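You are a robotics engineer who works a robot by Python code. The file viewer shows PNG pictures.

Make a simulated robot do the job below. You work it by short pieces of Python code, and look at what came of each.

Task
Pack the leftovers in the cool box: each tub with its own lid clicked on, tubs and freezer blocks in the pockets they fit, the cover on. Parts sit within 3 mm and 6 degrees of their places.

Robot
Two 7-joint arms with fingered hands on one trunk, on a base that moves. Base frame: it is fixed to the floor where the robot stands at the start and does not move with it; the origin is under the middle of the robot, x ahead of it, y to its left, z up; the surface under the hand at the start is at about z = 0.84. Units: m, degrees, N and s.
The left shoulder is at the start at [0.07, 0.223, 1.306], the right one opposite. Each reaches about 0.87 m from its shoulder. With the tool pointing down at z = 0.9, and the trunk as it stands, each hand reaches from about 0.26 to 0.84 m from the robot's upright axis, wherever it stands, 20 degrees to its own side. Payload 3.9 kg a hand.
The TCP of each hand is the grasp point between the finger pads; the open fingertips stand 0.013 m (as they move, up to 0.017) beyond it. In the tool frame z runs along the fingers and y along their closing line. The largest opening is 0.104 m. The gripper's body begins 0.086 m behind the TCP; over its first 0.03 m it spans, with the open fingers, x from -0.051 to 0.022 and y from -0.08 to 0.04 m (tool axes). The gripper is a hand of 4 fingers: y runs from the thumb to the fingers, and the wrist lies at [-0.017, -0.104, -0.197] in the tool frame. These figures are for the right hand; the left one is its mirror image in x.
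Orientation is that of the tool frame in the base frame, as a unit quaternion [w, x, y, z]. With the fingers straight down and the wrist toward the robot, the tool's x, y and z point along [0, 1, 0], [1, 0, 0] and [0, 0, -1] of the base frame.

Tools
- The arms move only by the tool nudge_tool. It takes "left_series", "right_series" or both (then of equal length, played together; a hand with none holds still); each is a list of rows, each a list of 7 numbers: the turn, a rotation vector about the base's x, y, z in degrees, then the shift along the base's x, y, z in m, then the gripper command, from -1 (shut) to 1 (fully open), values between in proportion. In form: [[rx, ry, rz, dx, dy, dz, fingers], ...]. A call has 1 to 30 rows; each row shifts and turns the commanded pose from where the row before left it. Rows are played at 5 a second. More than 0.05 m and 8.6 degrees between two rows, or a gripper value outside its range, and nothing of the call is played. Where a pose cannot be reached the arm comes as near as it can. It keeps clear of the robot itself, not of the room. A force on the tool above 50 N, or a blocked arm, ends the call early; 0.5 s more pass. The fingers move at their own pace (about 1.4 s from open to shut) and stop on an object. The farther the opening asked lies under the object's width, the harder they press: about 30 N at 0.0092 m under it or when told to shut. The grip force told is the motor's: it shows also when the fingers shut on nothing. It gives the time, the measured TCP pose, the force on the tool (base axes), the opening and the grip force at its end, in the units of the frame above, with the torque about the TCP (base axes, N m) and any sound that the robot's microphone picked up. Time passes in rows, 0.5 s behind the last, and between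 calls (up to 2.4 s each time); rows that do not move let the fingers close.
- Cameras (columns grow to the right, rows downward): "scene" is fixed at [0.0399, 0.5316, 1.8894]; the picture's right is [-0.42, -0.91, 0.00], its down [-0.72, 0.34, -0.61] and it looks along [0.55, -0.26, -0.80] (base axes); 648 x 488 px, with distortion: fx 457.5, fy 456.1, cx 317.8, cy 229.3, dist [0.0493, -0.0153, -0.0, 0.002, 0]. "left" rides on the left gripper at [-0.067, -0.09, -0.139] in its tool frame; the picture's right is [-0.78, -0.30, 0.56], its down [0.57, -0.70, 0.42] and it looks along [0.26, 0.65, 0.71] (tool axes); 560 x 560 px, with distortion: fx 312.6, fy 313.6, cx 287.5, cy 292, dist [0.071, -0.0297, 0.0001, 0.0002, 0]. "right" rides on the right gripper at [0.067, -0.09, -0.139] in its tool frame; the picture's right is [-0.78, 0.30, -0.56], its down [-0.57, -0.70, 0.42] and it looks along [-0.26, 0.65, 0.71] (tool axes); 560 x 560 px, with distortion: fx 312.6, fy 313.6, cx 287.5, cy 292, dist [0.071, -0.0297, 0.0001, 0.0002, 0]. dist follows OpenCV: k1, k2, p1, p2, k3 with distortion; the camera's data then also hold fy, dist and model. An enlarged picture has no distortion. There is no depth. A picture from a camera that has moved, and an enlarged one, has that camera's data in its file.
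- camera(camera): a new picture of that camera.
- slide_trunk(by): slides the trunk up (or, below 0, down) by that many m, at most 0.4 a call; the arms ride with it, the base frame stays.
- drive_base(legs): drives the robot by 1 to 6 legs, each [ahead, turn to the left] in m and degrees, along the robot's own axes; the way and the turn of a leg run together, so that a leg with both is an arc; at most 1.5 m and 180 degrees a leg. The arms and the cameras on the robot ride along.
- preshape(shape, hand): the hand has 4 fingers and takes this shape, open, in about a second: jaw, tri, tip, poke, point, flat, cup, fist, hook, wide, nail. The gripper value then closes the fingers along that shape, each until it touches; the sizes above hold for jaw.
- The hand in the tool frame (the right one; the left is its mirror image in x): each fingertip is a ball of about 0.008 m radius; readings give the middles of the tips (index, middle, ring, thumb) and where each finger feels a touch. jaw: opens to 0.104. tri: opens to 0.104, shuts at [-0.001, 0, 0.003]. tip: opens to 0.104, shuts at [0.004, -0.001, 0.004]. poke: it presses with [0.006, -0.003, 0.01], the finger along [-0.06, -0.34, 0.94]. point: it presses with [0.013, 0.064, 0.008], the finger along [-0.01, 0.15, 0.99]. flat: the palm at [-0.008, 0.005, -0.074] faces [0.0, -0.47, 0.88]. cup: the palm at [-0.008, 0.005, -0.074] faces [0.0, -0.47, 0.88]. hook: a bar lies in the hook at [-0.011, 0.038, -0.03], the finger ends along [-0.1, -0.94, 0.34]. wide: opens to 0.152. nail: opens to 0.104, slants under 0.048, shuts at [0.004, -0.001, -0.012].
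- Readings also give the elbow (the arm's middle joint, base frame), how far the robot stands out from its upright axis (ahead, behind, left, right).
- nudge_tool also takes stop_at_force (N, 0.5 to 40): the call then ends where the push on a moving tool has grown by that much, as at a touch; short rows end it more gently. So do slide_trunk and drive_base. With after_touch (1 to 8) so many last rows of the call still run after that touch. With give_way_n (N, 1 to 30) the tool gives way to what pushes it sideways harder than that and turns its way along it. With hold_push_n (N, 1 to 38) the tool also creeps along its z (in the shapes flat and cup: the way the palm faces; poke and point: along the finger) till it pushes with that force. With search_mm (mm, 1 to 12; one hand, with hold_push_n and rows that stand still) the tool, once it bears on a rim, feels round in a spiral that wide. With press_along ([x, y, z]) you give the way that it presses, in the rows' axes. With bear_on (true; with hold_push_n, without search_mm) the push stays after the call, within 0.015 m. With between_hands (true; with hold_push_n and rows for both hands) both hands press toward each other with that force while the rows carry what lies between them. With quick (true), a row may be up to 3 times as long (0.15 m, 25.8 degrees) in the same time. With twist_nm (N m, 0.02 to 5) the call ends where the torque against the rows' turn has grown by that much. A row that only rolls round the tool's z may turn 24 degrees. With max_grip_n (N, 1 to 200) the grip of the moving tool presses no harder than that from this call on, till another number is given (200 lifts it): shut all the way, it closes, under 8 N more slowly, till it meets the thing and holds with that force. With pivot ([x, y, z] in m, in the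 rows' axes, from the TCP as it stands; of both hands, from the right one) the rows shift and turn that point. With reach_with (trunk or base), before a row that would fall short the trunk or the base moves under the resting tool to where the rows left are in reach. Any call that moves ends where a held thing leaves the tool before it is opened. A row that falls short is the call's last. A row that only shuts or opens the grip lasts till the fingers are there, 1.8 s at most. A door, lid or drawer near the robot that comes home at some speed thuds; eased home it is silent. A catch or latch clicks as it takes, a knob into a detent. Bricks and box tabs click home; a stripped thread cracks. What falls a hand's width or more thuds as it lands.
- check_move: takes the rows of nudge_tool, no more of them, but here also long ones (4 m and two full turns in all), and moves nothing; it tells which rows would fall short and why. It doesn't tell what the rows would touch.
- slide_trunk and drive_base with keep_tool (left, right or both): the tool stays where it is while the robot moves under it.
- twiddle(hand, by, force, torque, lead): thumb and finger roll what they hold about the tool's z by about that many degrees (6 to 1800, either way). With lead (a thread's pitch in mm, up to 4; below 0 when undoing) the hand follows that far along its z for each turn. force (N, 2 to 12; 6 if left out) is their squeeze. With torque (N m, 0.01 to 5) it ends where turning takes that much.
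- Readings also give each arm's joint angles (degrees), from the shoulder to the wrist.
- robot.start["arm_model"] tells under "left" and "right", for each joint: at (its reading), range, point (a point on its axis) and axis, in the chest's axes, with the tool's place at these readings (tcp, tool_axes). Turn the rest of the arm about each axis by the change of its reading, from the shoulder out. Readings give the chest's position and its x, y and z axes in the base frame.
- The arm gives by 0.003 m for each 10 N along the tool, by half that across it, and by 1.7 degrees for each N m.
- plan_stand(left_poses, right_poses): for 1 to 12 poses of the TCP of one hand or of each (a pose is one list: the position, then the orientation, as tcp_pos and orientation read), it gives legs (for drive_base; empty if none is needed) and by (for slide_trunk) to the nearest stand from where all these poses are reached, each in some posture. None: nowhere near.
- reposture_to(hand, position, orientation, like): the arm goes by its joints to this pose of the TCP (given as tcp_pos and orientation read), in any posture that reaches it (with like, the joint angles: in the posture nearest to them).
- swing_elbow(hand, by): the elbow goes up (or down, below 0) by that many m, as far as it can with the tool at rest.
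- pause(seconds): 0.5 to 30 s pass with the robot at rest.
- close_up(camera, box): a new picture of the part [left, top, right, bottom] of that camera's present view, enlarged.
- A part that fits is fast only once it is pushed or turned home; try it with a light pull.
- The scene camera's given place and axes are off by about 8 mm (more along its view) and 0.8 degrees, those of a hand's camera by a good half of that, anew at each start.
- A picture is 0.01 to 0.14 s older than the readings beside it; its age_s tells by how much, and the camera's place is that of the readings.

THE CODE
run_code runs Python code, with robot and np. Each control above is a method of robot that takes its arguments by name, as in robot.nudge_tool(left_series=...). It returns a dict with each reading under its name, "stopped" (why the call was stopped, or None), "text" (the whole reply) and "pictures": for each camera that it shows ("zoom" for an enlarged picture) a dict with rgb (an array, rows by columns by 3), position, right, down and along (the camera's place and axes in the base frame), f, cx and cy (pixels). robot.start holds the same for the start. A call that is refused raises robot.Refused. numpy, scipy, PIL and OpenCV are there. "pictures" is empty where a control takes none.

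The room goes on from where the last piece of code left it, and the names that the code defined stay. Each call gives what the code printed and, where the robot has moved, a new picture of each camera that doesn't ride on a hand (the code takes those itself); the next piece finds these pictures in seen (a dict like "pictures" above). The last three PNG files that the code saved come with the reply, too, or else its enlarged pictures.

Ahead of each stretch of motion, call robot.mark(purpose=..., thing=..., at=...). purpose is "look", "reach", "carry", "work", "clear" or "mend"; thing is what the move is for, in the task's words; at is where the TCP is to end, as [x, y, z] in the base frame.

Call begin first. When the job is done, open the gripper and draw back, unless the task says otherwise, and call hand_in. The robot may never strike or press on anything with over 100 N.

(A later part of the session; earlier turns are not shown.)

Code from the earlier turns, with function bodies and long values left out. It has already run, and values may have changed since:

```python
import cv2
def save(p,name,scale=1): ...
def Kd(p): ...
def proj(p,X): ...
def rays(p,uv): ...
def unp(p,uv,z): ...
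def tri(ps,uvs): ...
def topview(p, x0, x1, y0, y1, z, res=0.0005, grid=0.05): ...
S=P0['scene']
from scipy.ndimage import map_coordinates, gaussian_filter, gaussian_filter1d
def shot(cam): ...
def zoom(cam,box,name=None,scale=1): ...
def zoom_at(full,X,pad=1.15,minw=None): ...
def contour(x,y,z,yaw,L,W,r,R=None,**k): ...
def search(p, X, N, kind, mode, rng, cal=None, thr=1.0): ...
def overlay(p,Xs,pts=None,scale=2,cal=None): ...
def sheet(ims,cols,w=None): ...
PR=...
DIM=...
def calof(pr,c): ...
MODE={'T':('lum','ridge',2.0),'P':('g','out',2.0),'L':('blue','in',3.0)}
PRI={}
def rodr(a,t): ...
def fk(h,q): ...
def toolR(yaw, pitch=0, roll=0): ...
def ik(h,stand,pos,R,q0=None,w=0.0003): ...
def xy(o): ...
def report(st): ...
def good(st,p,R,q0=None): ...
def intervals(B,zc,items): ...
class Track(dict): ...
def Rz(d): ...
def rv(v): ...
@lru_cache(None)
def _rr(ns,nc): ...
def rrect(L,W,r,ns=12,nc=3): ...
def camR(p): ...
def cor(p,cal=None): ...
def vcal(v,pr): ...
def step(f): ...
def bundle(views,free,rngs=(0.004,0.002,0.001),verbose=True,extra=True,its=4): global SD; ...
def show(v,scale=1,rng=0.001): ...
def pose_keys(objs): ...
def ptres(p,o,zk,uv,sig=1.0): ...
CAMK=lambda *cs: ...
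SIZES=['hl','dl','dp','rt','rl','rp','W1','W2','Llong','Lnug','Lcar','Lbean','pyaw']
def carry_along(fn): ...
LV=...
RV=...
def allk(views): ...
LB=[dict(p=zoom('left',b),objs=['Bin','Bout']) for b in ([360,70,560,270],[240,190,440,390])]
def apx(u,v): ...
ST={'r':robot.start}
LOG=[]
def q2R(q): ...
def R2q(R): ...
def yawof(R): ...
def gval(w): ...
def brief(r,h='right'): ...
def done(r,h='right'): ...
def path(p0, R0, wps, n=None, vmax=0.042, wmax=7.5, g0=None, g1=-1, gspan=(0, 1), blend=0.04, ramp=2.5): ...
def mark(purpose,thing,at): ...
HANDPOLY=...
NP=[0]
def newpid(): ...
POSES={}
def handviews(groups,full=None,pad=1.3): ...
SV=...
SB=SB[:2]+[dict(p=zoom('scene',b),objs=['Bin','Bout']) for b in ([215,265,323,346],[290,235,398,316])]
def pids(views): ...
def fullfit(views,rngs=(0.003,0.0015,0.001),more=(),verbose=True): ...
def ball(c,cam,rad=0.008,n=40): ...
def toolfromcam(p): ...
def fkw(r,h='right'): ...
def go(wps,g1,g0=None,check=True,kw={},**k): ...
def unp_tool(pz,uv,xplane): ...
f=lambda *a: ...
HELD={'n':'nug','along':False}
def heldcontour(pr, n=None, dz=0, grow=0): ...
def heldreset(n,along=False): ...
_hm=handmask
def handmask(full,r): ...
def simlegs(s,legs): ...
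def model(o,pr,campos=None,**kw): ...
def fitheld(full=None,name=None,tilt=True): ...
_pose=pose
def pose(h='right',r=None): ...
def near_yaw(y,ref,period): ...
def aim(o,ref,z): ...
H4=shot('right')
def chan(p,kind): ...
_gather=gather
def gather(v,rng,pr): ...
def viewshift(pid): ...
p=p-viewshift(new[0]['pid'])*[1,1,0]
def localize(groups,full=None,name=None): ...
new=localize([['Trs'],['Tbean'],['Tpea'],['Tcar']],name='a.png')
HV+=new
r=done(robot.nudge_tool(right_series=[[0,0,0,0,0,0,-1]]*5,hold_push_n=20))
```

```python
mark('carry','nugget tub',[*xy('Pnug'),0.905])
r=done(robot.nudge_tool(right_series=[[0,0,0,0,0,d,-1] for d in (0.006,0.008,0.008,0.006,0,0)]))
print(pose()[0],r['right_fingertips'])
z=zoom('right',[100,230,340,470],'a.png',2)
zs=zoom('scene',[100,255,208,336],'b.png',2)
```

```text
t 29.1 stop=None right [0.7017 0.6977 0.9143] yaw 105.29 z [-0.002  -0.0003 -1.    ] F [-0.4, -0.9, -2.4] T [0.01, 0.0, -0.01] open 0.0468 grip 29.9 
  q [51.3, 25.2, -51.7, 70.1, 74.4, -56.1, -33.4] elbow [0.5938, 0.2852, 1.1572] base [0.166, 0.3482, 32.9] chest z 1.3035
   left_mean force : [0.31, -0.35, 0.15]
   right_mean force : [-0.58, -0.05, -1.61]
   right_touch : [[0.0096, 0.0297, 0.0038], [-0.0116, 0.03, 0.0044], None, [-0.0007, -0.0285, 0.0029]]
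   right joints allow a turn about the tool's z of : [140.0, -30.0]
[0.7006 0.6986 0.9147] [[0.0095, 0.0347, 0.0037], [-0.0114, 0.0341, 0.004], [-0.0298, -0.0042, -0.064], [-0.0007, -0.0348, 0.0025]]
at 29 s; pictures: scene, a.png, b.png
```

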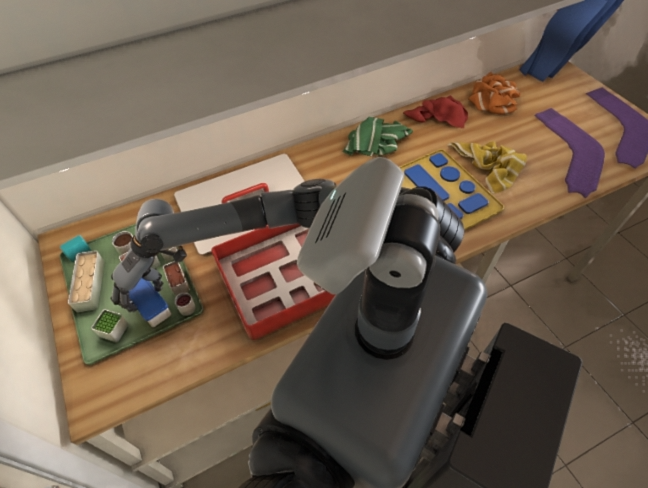

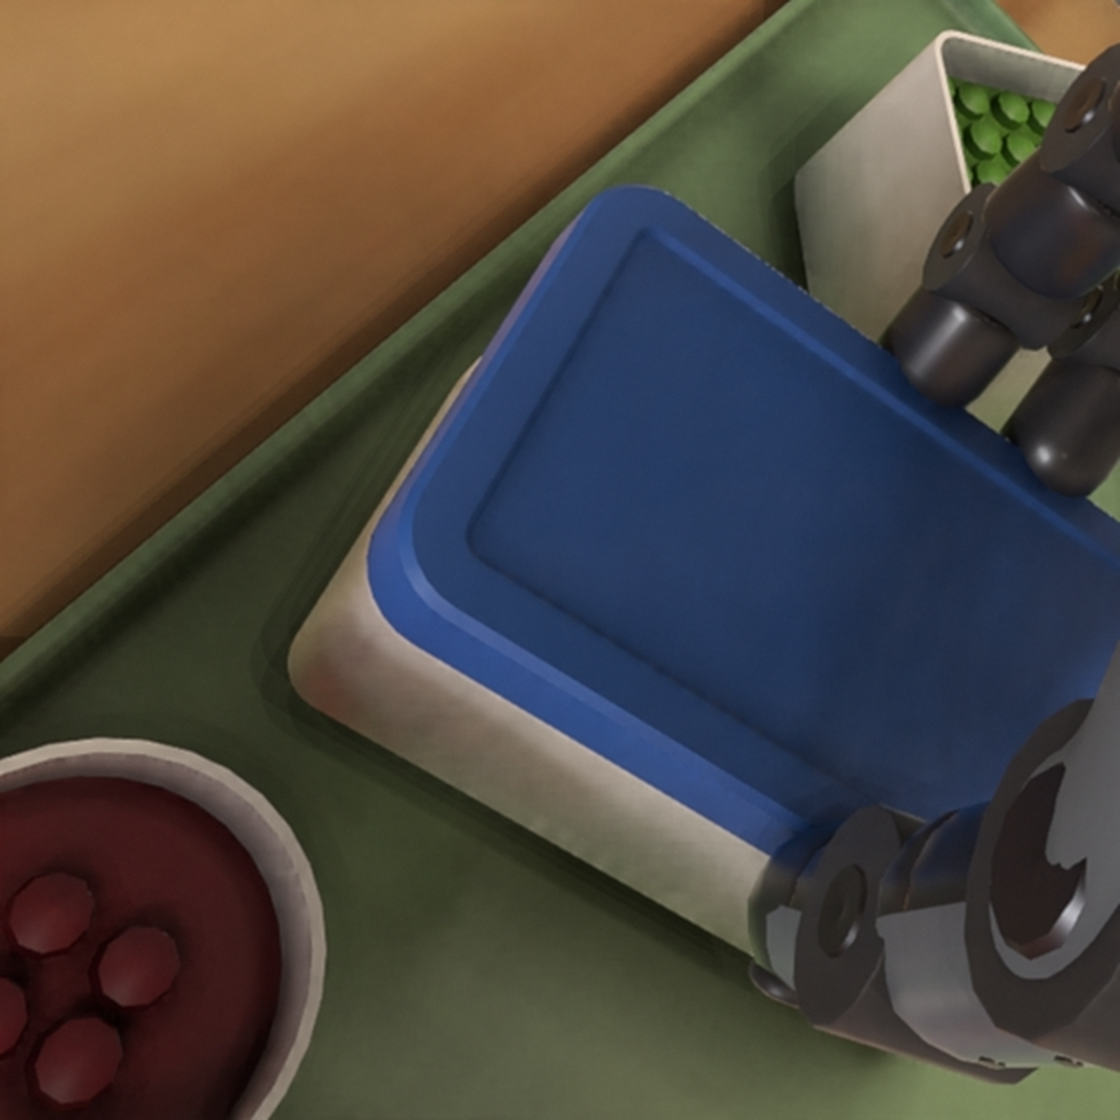

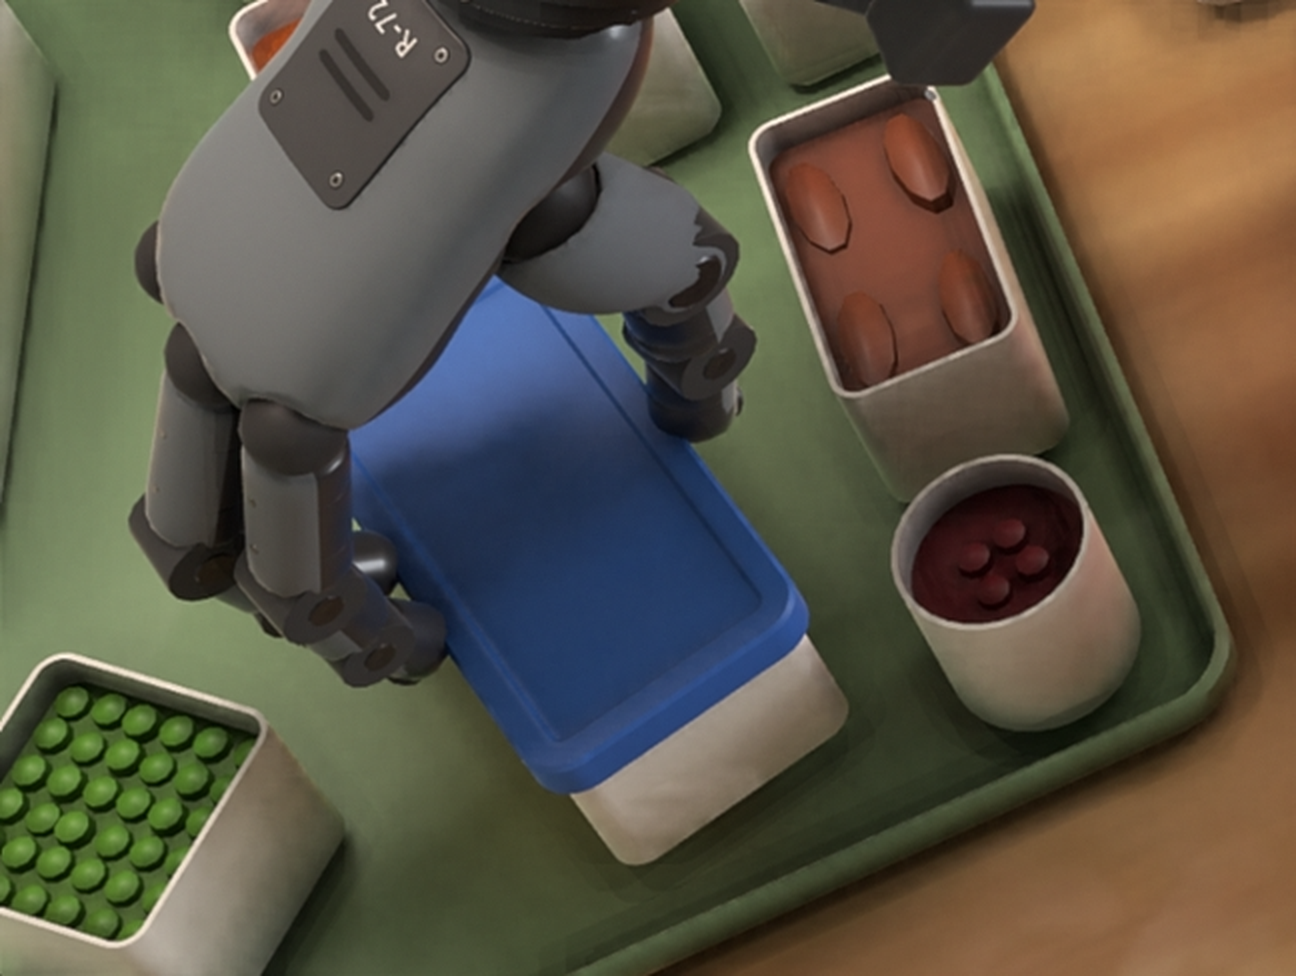

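```python
BIAS=np.array([0.0002,-0.0018,-0.0008])
def meas(r,full): return 0.5*(toolfromcam(full)[0]+np.array(r['right_tcp_pos'])-BIAS)
def setprior(pid,p,sig):
    full=POSES[pid][0]; d=camR(full)@(p-toolfromcam(full)[0])
    for i in range(3): PRI[pid+str(i+3)]=(d[i],sig); PR[pid+str(i+3)]=float(d[i])
for pid,(full,r_) in POSES.items(): setprior(pid,meas(r_,full),0.0008)
EST={}
def update(r,delta=None,q=0.0003):
    full=shot('right'); m=meas(r,full); EST['full']=full; EST['R']=toolfromcam(full)[1]
    if delta is None or 'p' not in EST: EST['p'],EST['var']=m,0.0007**2
    else:
        v=EST['var']+q*q; k=v/(v+0.0007**2); pr=EST['p']+delta; print('   reading minus reckoning mm',((m-pr)*1000).round(1))
        EST['p'],EST['var']=pr+k*(m-pr),(1-k)*v
update(ST['r'])
def pose(h='right',r=None):
    return (EST['p'].copy(),EST['R'].copy()) if (r is None and h=='right') else _pose(h,r)
def play(rows,free=True,**kw):
    r=done(robot.nudge_tool(right_series=rows,**kw)); d=np.array(rows)[:,3:6].sum(0); L_=np.linalg.norm(np.array(rows)[:,3:6],axis=1).sum()
    update(r,d if (free and not r['stopped'] and 'hold_push_n' not in kw) else None,0.0002+0.002*L_); print('   est',EST['p'],'yaw %.2f'%yawof(EST['R']),EST['R'][:,2]); return r
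def go(wps,g1,g0=None,check=True,kw={},free=True,**k):
    rows,pts=path(*pose(),wps,g0=g0,g1=g1,**k)
    if check:
        t=robot.check_move(right_series=rows)['text']
        if not t.startswith('every row'): print('NOT MOVED:',t); return None
    return play(rows,free,**kw)
_hv=handviews
def handviews(groups,full=None,pad=1.3):
    out=_hv(groups,EST['full'],pad); setprior('v%d_'%NP[0],EST['p'],0.0007); return out
def localize(groups,name=None,move=()):
    # find the hand's place in the map from what its camera sees now
    vs=handviews(groups); pid=vs[0]['pid']; old={k:PRI[k] for k in CAMK(pid)}
    for i in range(3,6): PRI[pid+str(i)]=(old[pid+str(i)][0],0.002)
    bundle(vs,CAMK(pid)+pose_keys(move),rngs=(0.004,0.002,0.001),extra=False); PRI.update(old)
    p=toolfromcam(EST['full'])[0]+viewshift(pid); print('localized',p,'shift mm',((p-EST['p'])*1000).round(2),'rot',np.degrees(calof(PR,pid)[:3]).round(2),'sd',(np.array([SD[k] for k in CAMK(pid)[3:]])*1000).round(2))
    EST['p'],EST['var']=p,0.0002**2
    if name: save(sheet([show(v) for v in vs],3),name)
    return vs
def fullfit(rngs=(0.002,0.001),verbose=False):
    views=SV+LV+RV+HV+SB+LB
    O={'C':'zc','K1':'zk','K2':'zk'}; ks=allk(views); O={o:z for o,z in O.items() if o+'.x' not in ks}
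    old={o:proj(cor(S),[PR[o+'.x'],PR[o+'.y'],PR[z]]) for o,z in O.items()}
    bundle(views,ks+SIZES+CAMK('scene','left','right',*pids(views))+['zl','zp','zt','Lb','Wb','box.x','box.y','Li','Wi','tw','zr','z0'],rngs=rngs,verbose=verbose)
    for o,z in O.items(): PR[o+'.x'],PR[o+'.y']=unp(cor(S),old[o],PR[z])[0,:2]
    print(' '.join('%s=%.4f(%.4f)'%(k,PR[k],SD[k]) for k in SD if k.startswith(('right','z'))))
    print('view shifts from prior, mm',[np.round([(PR[p_+str(i)]-PRI[p_+str(i)][0])*1000 for i in (3,4,5)],1).tolist() for p_ in pids(views)])
fullfit((0.003,0.0015,0.001))
HELD['tub']=True; vh=fitheld(EST['full'])
p,yw=aim('Pnug',2,0.935); p0=pose()[0]; print(p,yw)
wps=[([p0[0],p0[1],0.985],100),((0.73,0.48,0.995),55),([p[0],p[1]+0.01,0.985],yw+4),(p,yw)]
rows,pts=path(*pose(),wps,g1=-1,blend=0.03); print(len(rows),pts.round(3))
print(robot.check_move(right_series=rows)['text'])
```

```text
right0=-0.0043(0.0011) right1=0.0077(0.0009) right2=-0.0069(0.0011) right3=-0.0050(0.0007) right4=-0.0013(0.0006) right5=0.0059(0.0006) zl=0.8543(0.0006) zp=0.8614(0.0009) zt=0.8954(0.0008) zr=0.9180(0.0010) z0=0.8473(0.0010)
view shifts from prior, mm [[0.1, -0.1, -0.6], [0.3, -0.7, 0.4], [-0.2, 0.1, 0.2], [-0.2, 0.1, 0.2], [-0.7, 0.6, -0.0], [-0.0, 0.9, -0.3], [0.5, -1.0, 0.4]]
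right H:19/0.04
H.x=-0.0006(0.0004) H.y=-0.0002(0.0005) H.z=0.0021(0.0005) H.a=0.2066(0.8200) H.rx=0.0010(0.0074) H.ry=0.0003(0.0076)
[0.7214 0.2347 0.935 ] 1.7606576636285498
18 [[0.701 0.699 0.915]
 [0.701 0.699 0.923]
 [0.701 0.699 0.948]
 [0.702 0.694 0.982]
 [0.706 0.66  0.987]
 [0.711 0.624 0.988]
 [0.716 0.587 0.99 ]
 [0.721 0.551 0.992]
 [0.725 0.514 0.993]
 [0.729 0.478 0.995]
 [0.729 0.442 0.993]
 [0.727 0.407 0.992]
 [0.726 0.371 0.99 ]
 [0.725 0.335 0.989]
 [0.723 0.299 0.987]
 [0.722 0.264 0.986]
 [0.721 0.241 0.968]
 [0.721 0.236 0.943]
 [0.721 0.235 0.935]]
every row is in reach
right fingertips at the last pose, as now bent (base frame): [[0.755, 0.244, 0.931], [0.755, 0.223, 0.931], [0.718, 0.203, 0.999], [0.686, 0.231, 0.932]]
at 29 s; pictures: scene, 161_zoom.png
```

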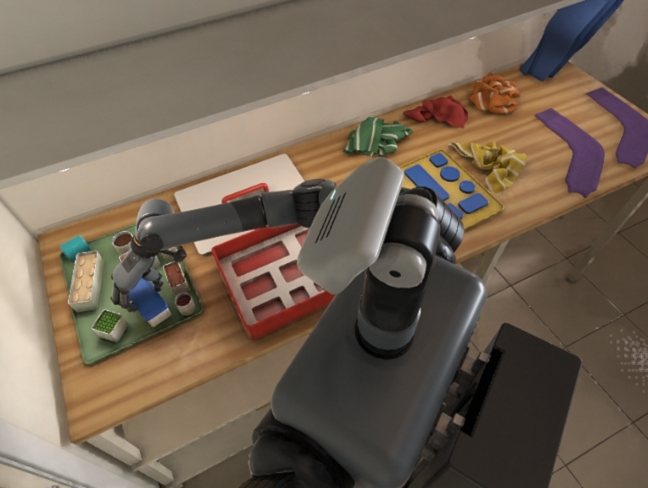

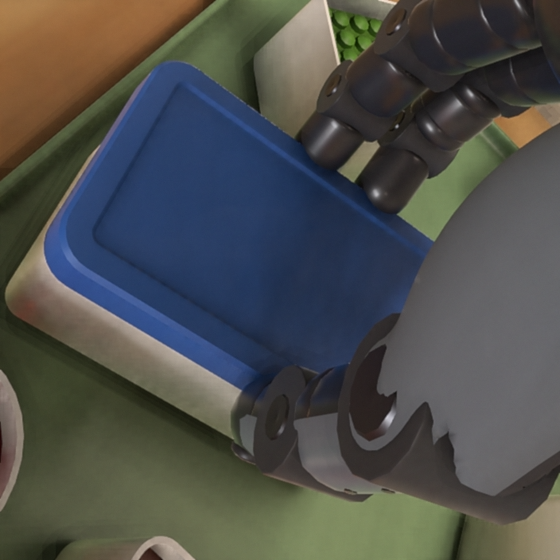

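```python
p,yw=aim('Pnug',2,0.935); p=p+[-0.003,0,0]
wps=[([p0[0],p0[1],0.99],100),((0.73,0.48,0.995),52),([p[0],p[1]+0.008,0.99],yw+2),(p,yw)]
r=go(wps,-1,blend=0.03,vmax=0.036,ramp=3)
save(EST['full'],'a.png',2)
new=localize([['Pnug'],['Plong'],['Prnd'],['Ppea'],['Bin']],'b.png'); HV+=new
vh=fitheld(EST['full'])
```

```text
t 33.5 stop=None right [0.7182 0.2337 0.9354] yaw 1.62 z [ 0.  0. -1.] F [0.4, -0.8, -2.0] T [0.02, 0.0, -0.02] open 0.0468 grip 29.9 
  q [-31.7, 61.4, -7.0, 132.5, 10.4, -65.0, 73.6] elbow [0.4013, -0.0576, 1.1804] base [0.166, 0.3482, 32.9] chest z 1.303
   right_touch : [[0.0091, 0.0299, 0.0033], [-0.0109, 0.0303, 0.0044], None, [-0.0011, -0.0292, 0.0032]]
   right joints allow a turn about the tool's z of : [60.0, -50.0]
   reading minus reckoning mm [-0.3  0.4  0.9]
   est [0.7182 0.235  0.9357] yaw 1.68 [-0.0007  0.0017 -1.    ]
v8_ Pnug:14/0.04 Plong:30/0.15 Prnd:60/0.09 Ppea:24/0.10 Bin:16/0.13
localized [0.7174 0.2348 0.9364] shift mm [-0.73 -0.28  0.66] rot [ 0.02 -0.01 -0.  ] sd [0.24 0.24 0.23]
right H:19/0.07
H.x=0.0008(0.0006) H.y=-0.0005(0.0005) H.z=0.0021(0.0005) H.a=2.6118(0.7773) H.rx=0.0003(0.0073) H.ry=0.0006(0.0077)
at 34 s; pictures: scene, a.png, b.png
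```

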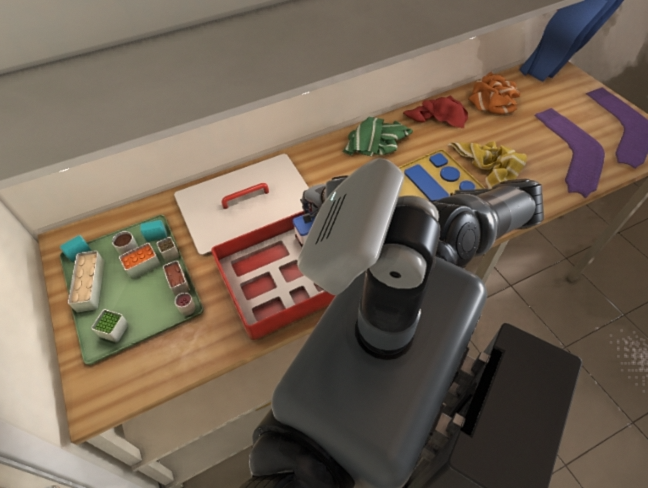

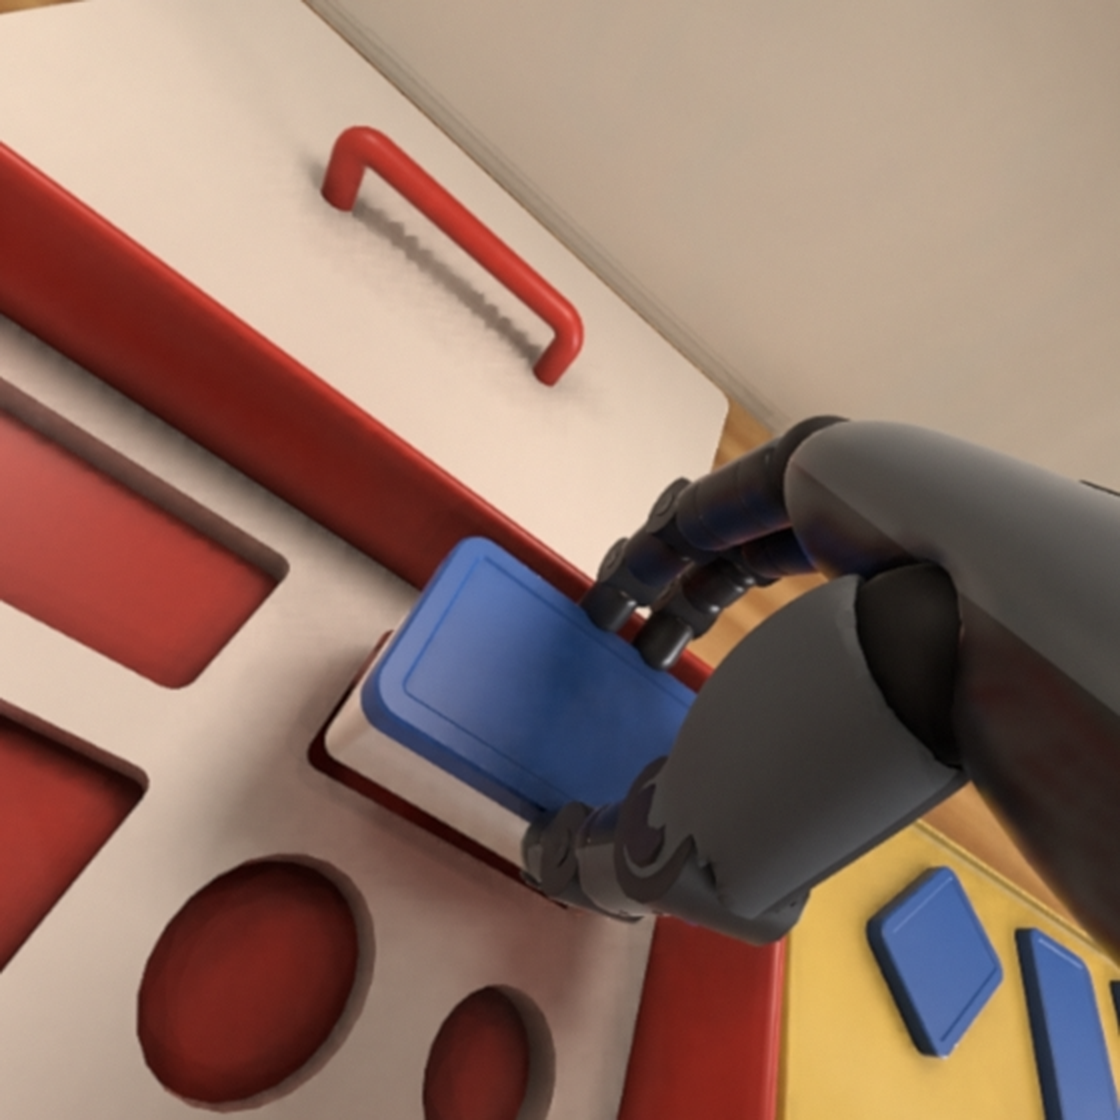

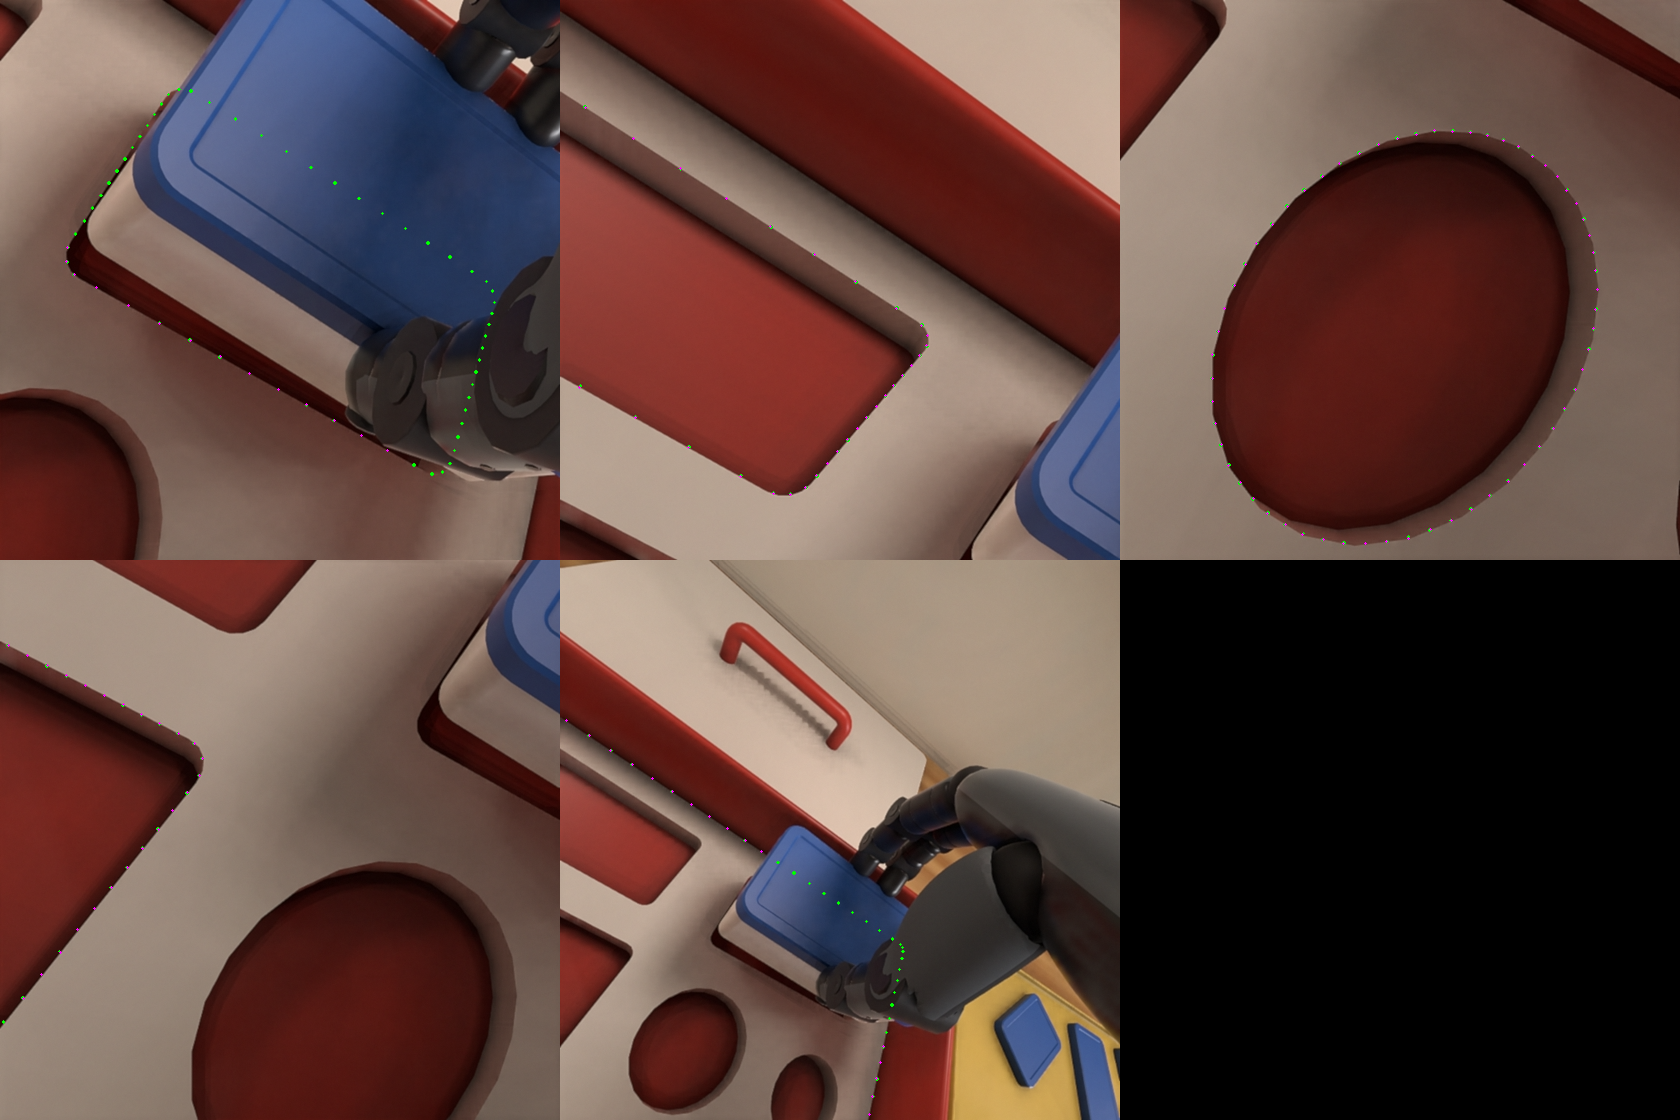

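```python
PR['ht']=0.0538
def heldtub(pr,inset=0.0):
    n=HELD['n']; Ln,Wn=DIM[n]; Rh=heldcontour(pr)[2]; c=np.array([pr['H.x'],pr['H.y'],pr['H.z']])+Rh[:,2]*pr['ht']
    return contour(*c,0,pr[Ln]-2*inset,pr[Wn]-2*inset,None if n in('rnd','rs') else pr['rt']+0.00075-inset,R=Rh,ns=16)
z=zoom('right',[140,250,370,480]); p_,R_=HELD['pose']
X,_,Rh=heldcontour(PR); Xr=heldcontour(PR,grow=-0.012)[0]
save(overlay(z,[model('H',PR,cor(z)['position'])[0],p_+heldtub(PR)[0]@R_.T,p_+Xr@R_.T],scale=3),'a.png')
print(ST['r']['right_fingertips'])
```

```text
[[0.0095, 0.0347, 0.0037], [-0.0114, 0.0341, 0.004], [-0.0298, -0.0042, -0.064], [-0.0004, -0.0351, 0.0029]]
at 34 s; pictures: a.png
```

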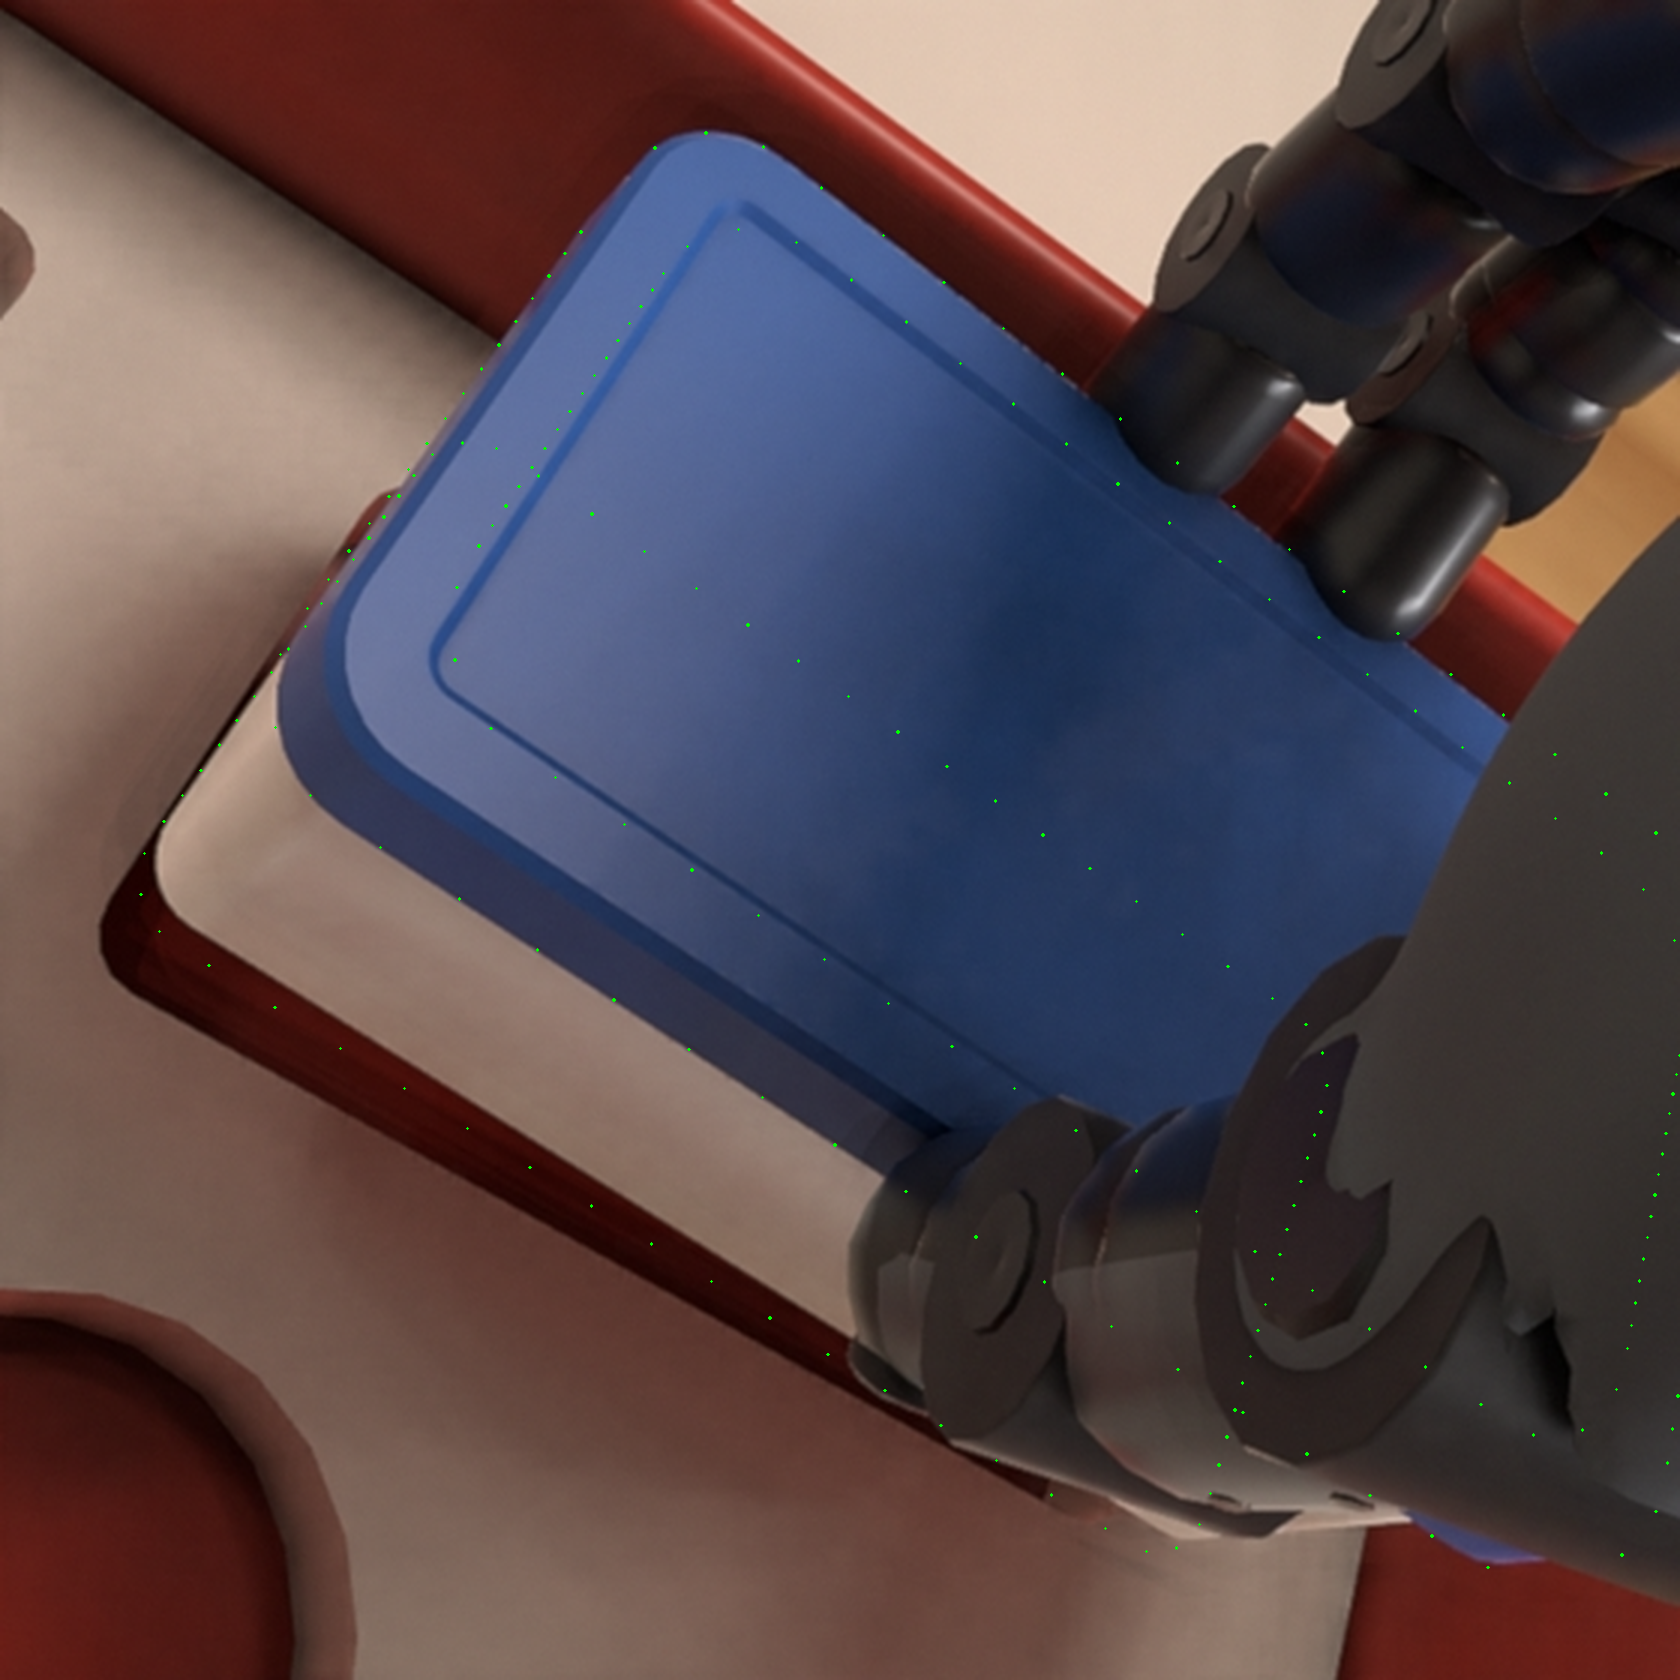

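```python
PR.update(ib=0.0,zb=0.846)
_model2=model
def model(o,pr,campos=None,**kw):
    if o[0]=='U':
        n=o[1:]; Ln,Wn=DIM[n]; t='T'+n
        return contour(pr[t+'.x'],pr[t+'.y'],pr['zb'],pr[t+'.a'],pr[Ln]-2*pr['ib'],pr[Wn]-2*pr['ib'],None if n in('rnd','rs') else pr['rt']+0.00075)
    return _model2(o,pr,campos,**kw)
MODE['U']=('min','in',1.5)
ims=[]
for v in [v for v in HV if v['pid'] in('v5_','v6_') and v['objs'][0] in('Tnug','Trs','Tbean','Tcar')][:6]:
    o='U'+v['objs'][0][1:]; X,N=model(o,PR); cal=vcal(v,PR); pos=cor(v['p'],cal)['position']; d=pos-X; f=(d*N).sum(1)/np.linalg.norm(d,axis=1); X=X[f>0.05];N=N[f>0.05];f=f[f>0.05]
    X[:,2]=0.844
    m,n,ok,mp=search(v['p'],X,N,'min','in',0.004,cal,1.0)
    off=((m-proj(cor(v['p'],cal),X))*n).sum(1)*mp*1000
    print(v['pid'],o,[(round(float(a),2),round(float(b),1)) for a,b in zip(f[ok][::3],off[ok][::3])])
    ims.append(overlay(v['p'],[X],m[ok],1,cal))
save(sheet(ims,3),'a.png')
```

```text
v5_ Unug [(0.09, -2.4), (0.23, -2.6), (0.23, -2.7), (0.23, -2.6), (0.24, -2.6), (0.4, -3.6), (0.34, -3.0), (0.33, -2.9), (0.32, -2.8), (0.31, -2.6)]
v5_ Urs [(0.06, -1.0), (0.15, -1.8), (0.22, -2.2), (0.26, -2.4), (0.27, -2.2), (0.24, -2.0), (0.19, -1.5), (0.11, -1.0)]
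v5_ Ubean [(0.24, -2.7), (0.33, -2.9), (0.34, -2.9), (0.34, -2.9), (0.34, -2.9), (0.28, -2.5), (0.19, -1.5), (0.19, -0.4), (0.18, -1.7)]
v5_ Ucar [(0.13, -3.5), (0.59, -3.5), (0.6, -3.5), (0.61, -3.5), (0.62, 0.0), (0.6, -3.5), (0.21, -1.9), (0.2, -1.9), (0.2, -1.9), (0.2, -1.9)]
v6_ Unug [(0.09, -1.0), (0.24, -2.1), (0.24, -2.1), (0.23, -2.0), (0.23, -2.0), (0.1, -1.9)]
code6:55: RuntimeWarning: Mean of empty slice.
  dist=np.linalg.norm(X-q['position'],axis=1).mean(); k=max(3,int(rng*p['f']/dist))
numpy/_core/_methods.py:144: RuntimeWarning: invalid value encountered in scalar divide
  ret = ret.dtype.type(ret / rcount)
Traceback (most recent call last):
  File "code39", line 14, in <module>
    m,n,ok,mp=search(v['p'],X,N,'min','in',0.004,cal,1.0)
              ~~~~~~^^^^^^^^^^^^^^^^^^^^^^^^^^^^^^^^^^^^^
  File "code6", line 55, in search
    dist=np.linalg.norm(X-q['position'],axis=1).mean(); k=max(3,int(rng*p['f']/dist))
                                                                ~~~^^^^^^^^^^^^^^^^^
ValueError: cannot convert float NaN to integer
at 34 s; pictures: none, as the robot has not moved
```

```python
PR.update(ht=0.0545,ib=0.0006,hb=0.0066)
def heldcontour(pr,n=None,dz=0,grow=0,ns=40,nc=6):
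    n=n or HELD['n']; Ln,Wn=DIM[n]; L_,W_=pr[Ln]+2*pr['dl']+grow,pr[Wn]+2*pr['dl']+grow
    Rh=rv(np.array([pr['H.rx'],pr['H.ry'],0]))@Rz(pr['H.a']); c=np.array([pr['H.x'],pr['H.y'],pr['H.z']])+Rh[:,2]*dz
    return contour(*c,0,L_,W_,None if n in('rnd','rs') else max(0.002,pr['rl']+grow/2),R=Rh,ns=ns,nc=nc)+(Rh,)
_model3=model
def model(o,pr,campos=None,**kw):
    if o=='HU':
        p,R=HELD['pose']; X,N,Rh=heldcontour(pr,dz=pr['ht']-pr['hb'],grow=-2*pr['dl']-2*pr['ib']); return p+X@R.T,N@R.T
    return _model3(o,pr,campos,**kw)
MODE['HU']=('min','any',1.5)
def gather(v,rng,pr):
    out=_gather(v,rng,pr)
    for o,m,n,ok,mp,pos in out:
        if o in('H','HU'):
            X,N=model(o,pr,pos); d=pos-X; f=(d*N).sum(1)/np.linalg.norm(d,axis=1)
            if o=='H':
                ok&=(f<0.01)|(f>0.12); im=chan(v['p'],'lin'); a=m-n*0.0012/mp; b=m+n*0.0012/mp
                ins=map_coordinates(im,[a[:,1],a[:,0]],order=1,mode='nearest'); outs=map_coordinates(im,[b[:,1],b[:,0]],order=1,mode='nearest')
                ok&=(ins>8)&(ins-outs>14)
            else:
                ok&=f>0.05; hull=cv2.convexHull(proj(cor(v['p']),model('H',pr,pos)[0]).astype(np.float32))
                ok&=np.array([cv2.pointPolygonTest(hull,(float(a),float(b)),True)<-0.001/mp for a,b in m])
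                ok&=v['hand'](v['p'],m)
    return out
def tipmask(full,r):
    p,R=toolfromcam(full); q=cor(full); M=np.zeros((560,560),np.uint8)
    cv2.fillPoly(M,[HANDPOLY.astype(np.int32)],1); M=cv2.erode(M,np.ones((7,7),np.uint8))
    for t in [r['right_fingertips'][i] for i in (0,1,3)]:
        X=p+R@(np.array(t)-[0,0,0.002]); u=proj(q,X)[0]; cv2.circle(M,(int(round(u[0])),int(round(u[1]))),int(0.0105*312/((X-q['position'])@q['along'])),1,-1)
    def mask(pz,m):
        u=proj(full,full['position']+rays(pz,m)).round().astype(int).clip(0,559); return M[u[:,1],u[:,0]]==0
    return mask
def fitheld(name=None,tilt=0.008,rngs=(0.003,0.0015,0.0008)):
    full=EST['full']; HELD['pose']=toolfromcam(full); objs=['H']+(['HU'] if HELD.get('tub') else [])
    X=np.concatenate([model(o,PR,cor(full)['position'])[0] for o in objs]); u=proj(cor(full),X)
    v=dict(p=zoom_at(full,X[u[:,0]<400],1.1),objs=objs,mask=tipmask(full,ST['r']),hand=_hm(full,ST['r']),w=2)
    PRI.update({'H.z':(HELD.get('z',0.002),0.0005),'H.rx':(0,tilt),'H.ry':(0,tilt)}); PRI.pop('H.y',None)
    if HELD['n'] in('rnd','rs'): PRI['H.a']=(0,0.01)
    else: PRI.pop('H.a',None)
    bundle([v],['H.x','H.y','H.z','H.a','H.rx','H.ry'],rngs=rngs,extra=False)
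    print('held: '+' '.join('%s=%.2f(%.2f)'%(k,PR[k]*s,SD[k]*s) for k,s in zip(SD,(1000,1000,1000,1,57.3,57.3))))
    if name: save(show(v,3),name)
    return v
vh=fitheld('a.png',tilt=0.02)
```

```text
right H:48/0.03 HU:49/0.03
held: H.x=0.74(0.20) H.y=-0.57(0.17) H.z=1.95(0.29) H.a=1.82(0.22) H.rx=0.84(0.18) H.ry=1.51(0.32)
at 34 s; pictures: a.png
```

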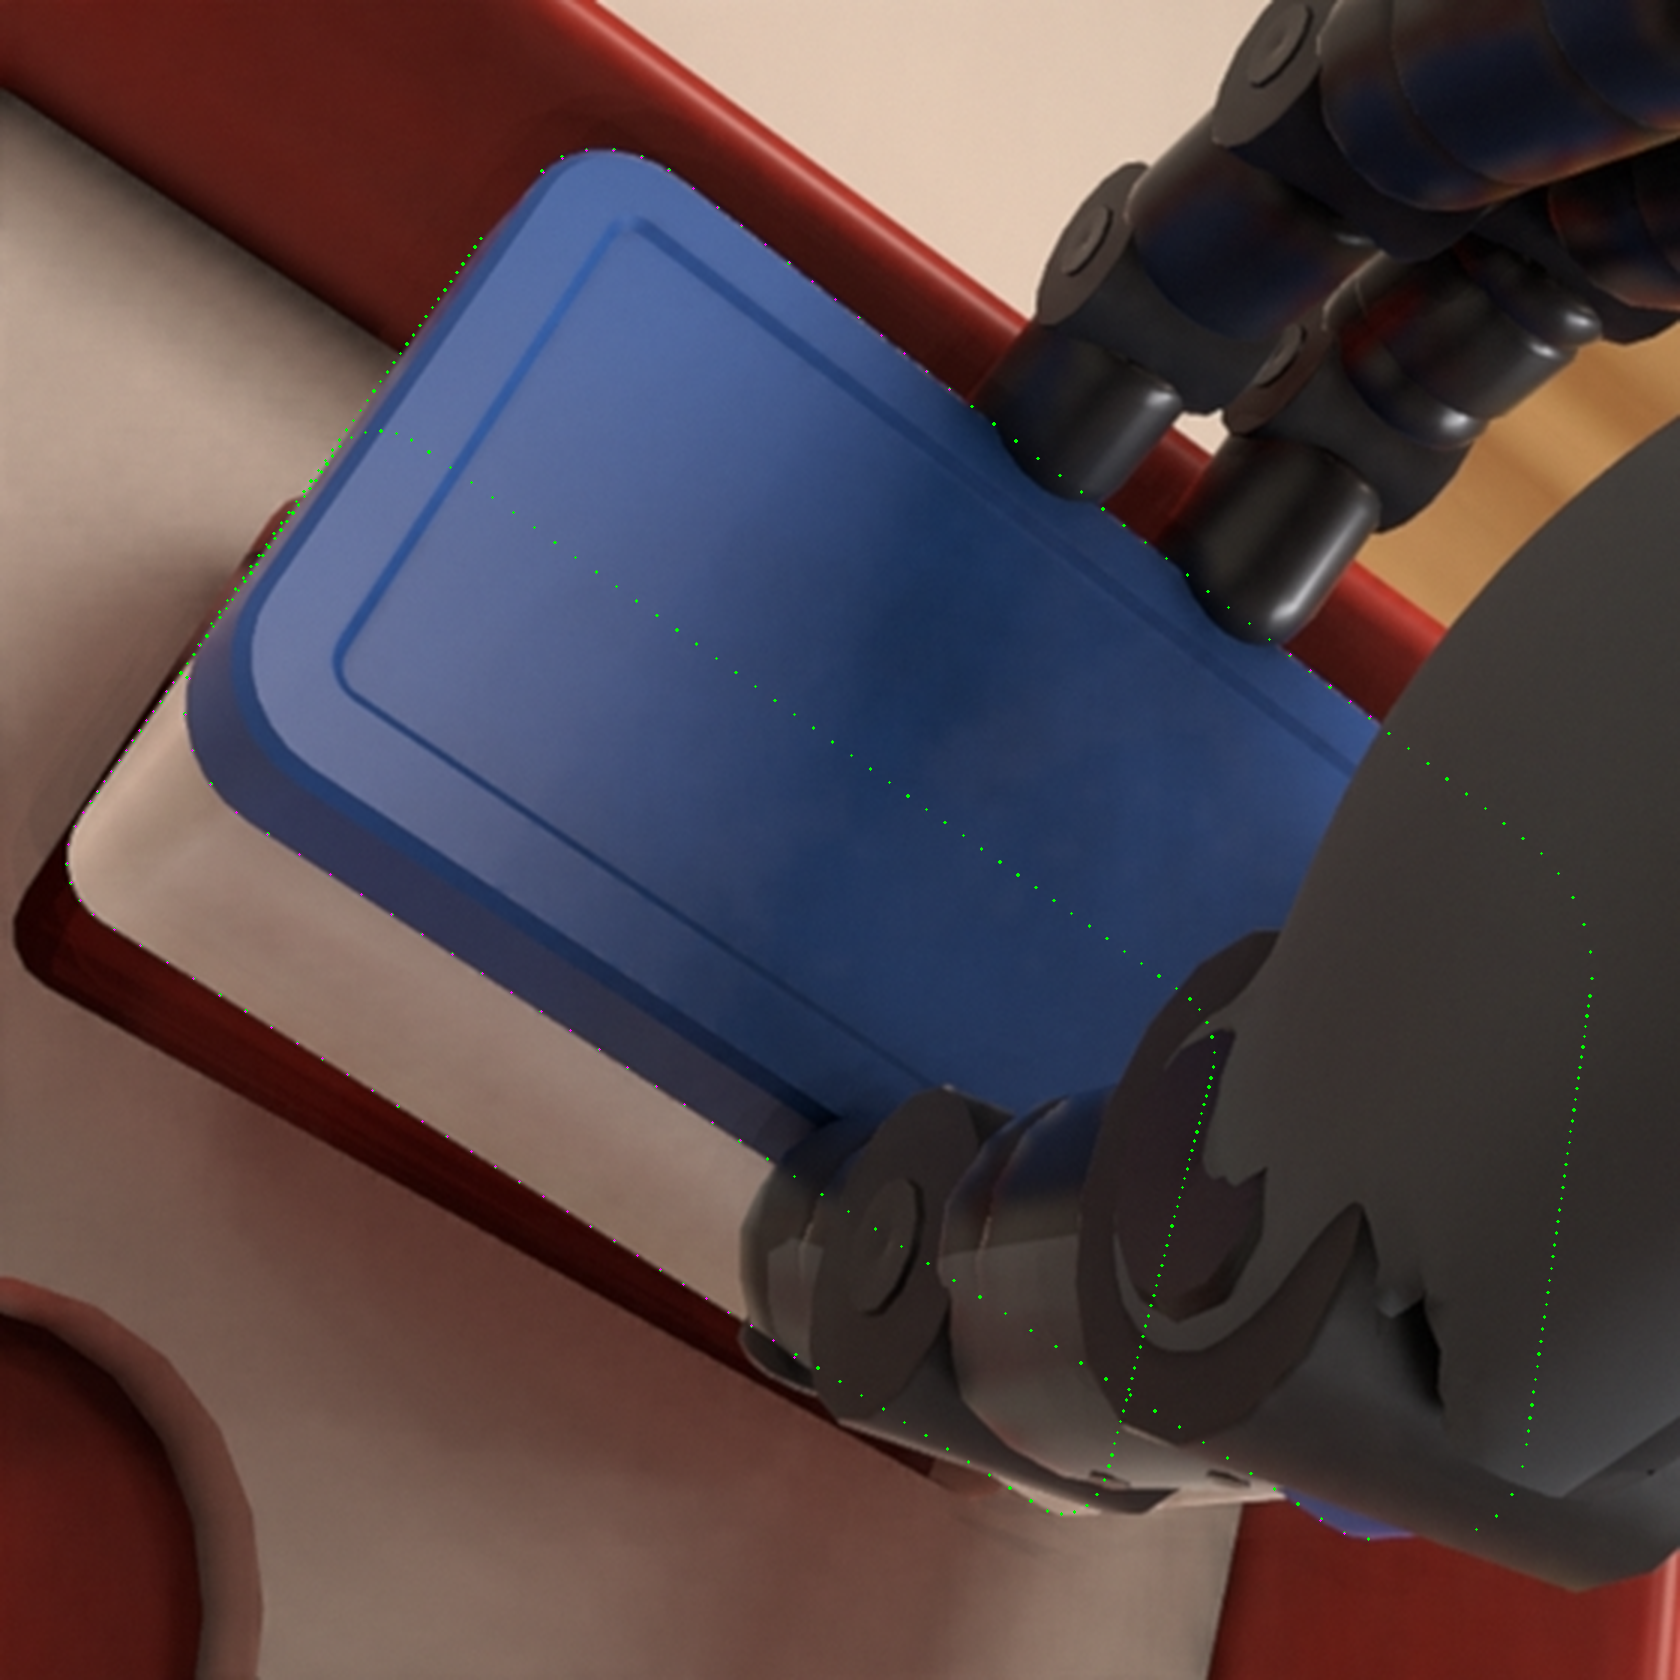

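```python
def heldR(): return heldcontour(PR)[2]
def objaim(o,ref,ztop,pitch=0,shift=(0,0),zref=None,level=True):
    # tool pose that puts the held thing's axis through o's centre (at height zref) with its top at ztop
    n=o[1:]; a=PR['pyaw'] if o[0]=='P' else PR[o+'.a']; base=90. if HELD['along'] else 0.
    yaw=ref if n in('rnd','rs') else near_yaw(a-90+base,ref,90 if n in('pea','oli') else 180)
    Ro=toolR(yaw,pitch)@Rz(base); Rh=heldR() if level else Rz(PR['H.a']); R=Ro@Rh.T
    zref=PR['zp'] if zref is None else zref; ax=Ro[:,2]
    top=np.r_[np.array(xy(o))+shift,zref]+ax*(ztop-zref)/ax[2]
    return top-R@[PR['H.x'],PR['H.y'],PR['H.z']],R
pf,Rf=objaim('Pnug',2,PR['zp']+PR['ht']-0.0125,4.5,(-0.0008,0)); print(pf,yawof(Rf),Rf[:,2],pose()[0])
r=go([(pf+[0,0,0.019],Rf)],-1,vmax=0.008,wmax=3,ramp=1.5)
r=play([[0,0,0,0,0,-0.019/7,-1]]*7,stop_at_force=4)
z=zoom('right',[140,230,390,480],'a.png',2)
```

```text
[0.7176 0.2334 0.9054] 3.3195103948967106 [ 0.0945 -0.0233 -0.9953] [0.7174 0.2348 0.9364]
t 34.8 stop=None right [0.7178 0.2311 0.9215] yaw 2.92 z [ 0.084  -0.0247 -0.9962] F [-0.2, -0.1, -3.1] T [-0.01, 0.02, -0.07] open 0.0462 grip 30.1 
  q [-32.8, 58.8, -10.7, 130.4, -0.7, -61.7, 75.4] elbow [0.3862, -0.0558, 1.1689] base [0.166, 0.3482, 32.9] chest z 1.303
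   right_touch : [[0.0106, 0.0302, 0.0039], [-0.0107, 0.0297, 0.004], None, [0.002, -0.0303, 0.0034]]
   right joints allow a turn about the tool's z of : [70.0, -60.0]
   reading minus reckoning mm [ 0.2 -0.8 -1.6]
   est [0.7176 0.2332 0.9242] yaw 3.02 [ 0.0858 -0.0264 -0.996 ]
t 36.5 stop=stopped in row 6 (right hand): the force on the tool changed by as much as was asked; the commanded pose now lies on the row's line, as far along as the tool got right [0.7172 0.2323 0.912 ] yaw 2.92 z [ 0.0911 -0.0259 -0.9955] F [-2.8, 0.1, -0.7] T [0.02, -0.04, -0.01] open 0.0463 grip 29.9 
  q [-32.3, 57.6, -12.2, 128.9, -2.6, -60.7, 75.8] elbow [0.384, -0.0514, 1.1647] base [0.166, 0.3482, 32.9] chest z 1.303
   right_touch : [[0.0097, 0.0306, 0.0039], [-0.0114, 0.0288, 0.0026], None, [0.0015, -0.0303, 0.0032]]
   right joints allow a turn about the tool's z of : [100.0, -60.0]
   stopped in row 6 (right hand) : the force on the tool changed by as much as was asked; the commanded pose now lies on the row's line, as far along as the tool got
   est [0.7172 0.2336 0.9128] yaw 3.02 [ 0.0905 -0.0261 -0.9956]
at 36 s; pictures: scene, a.png
```

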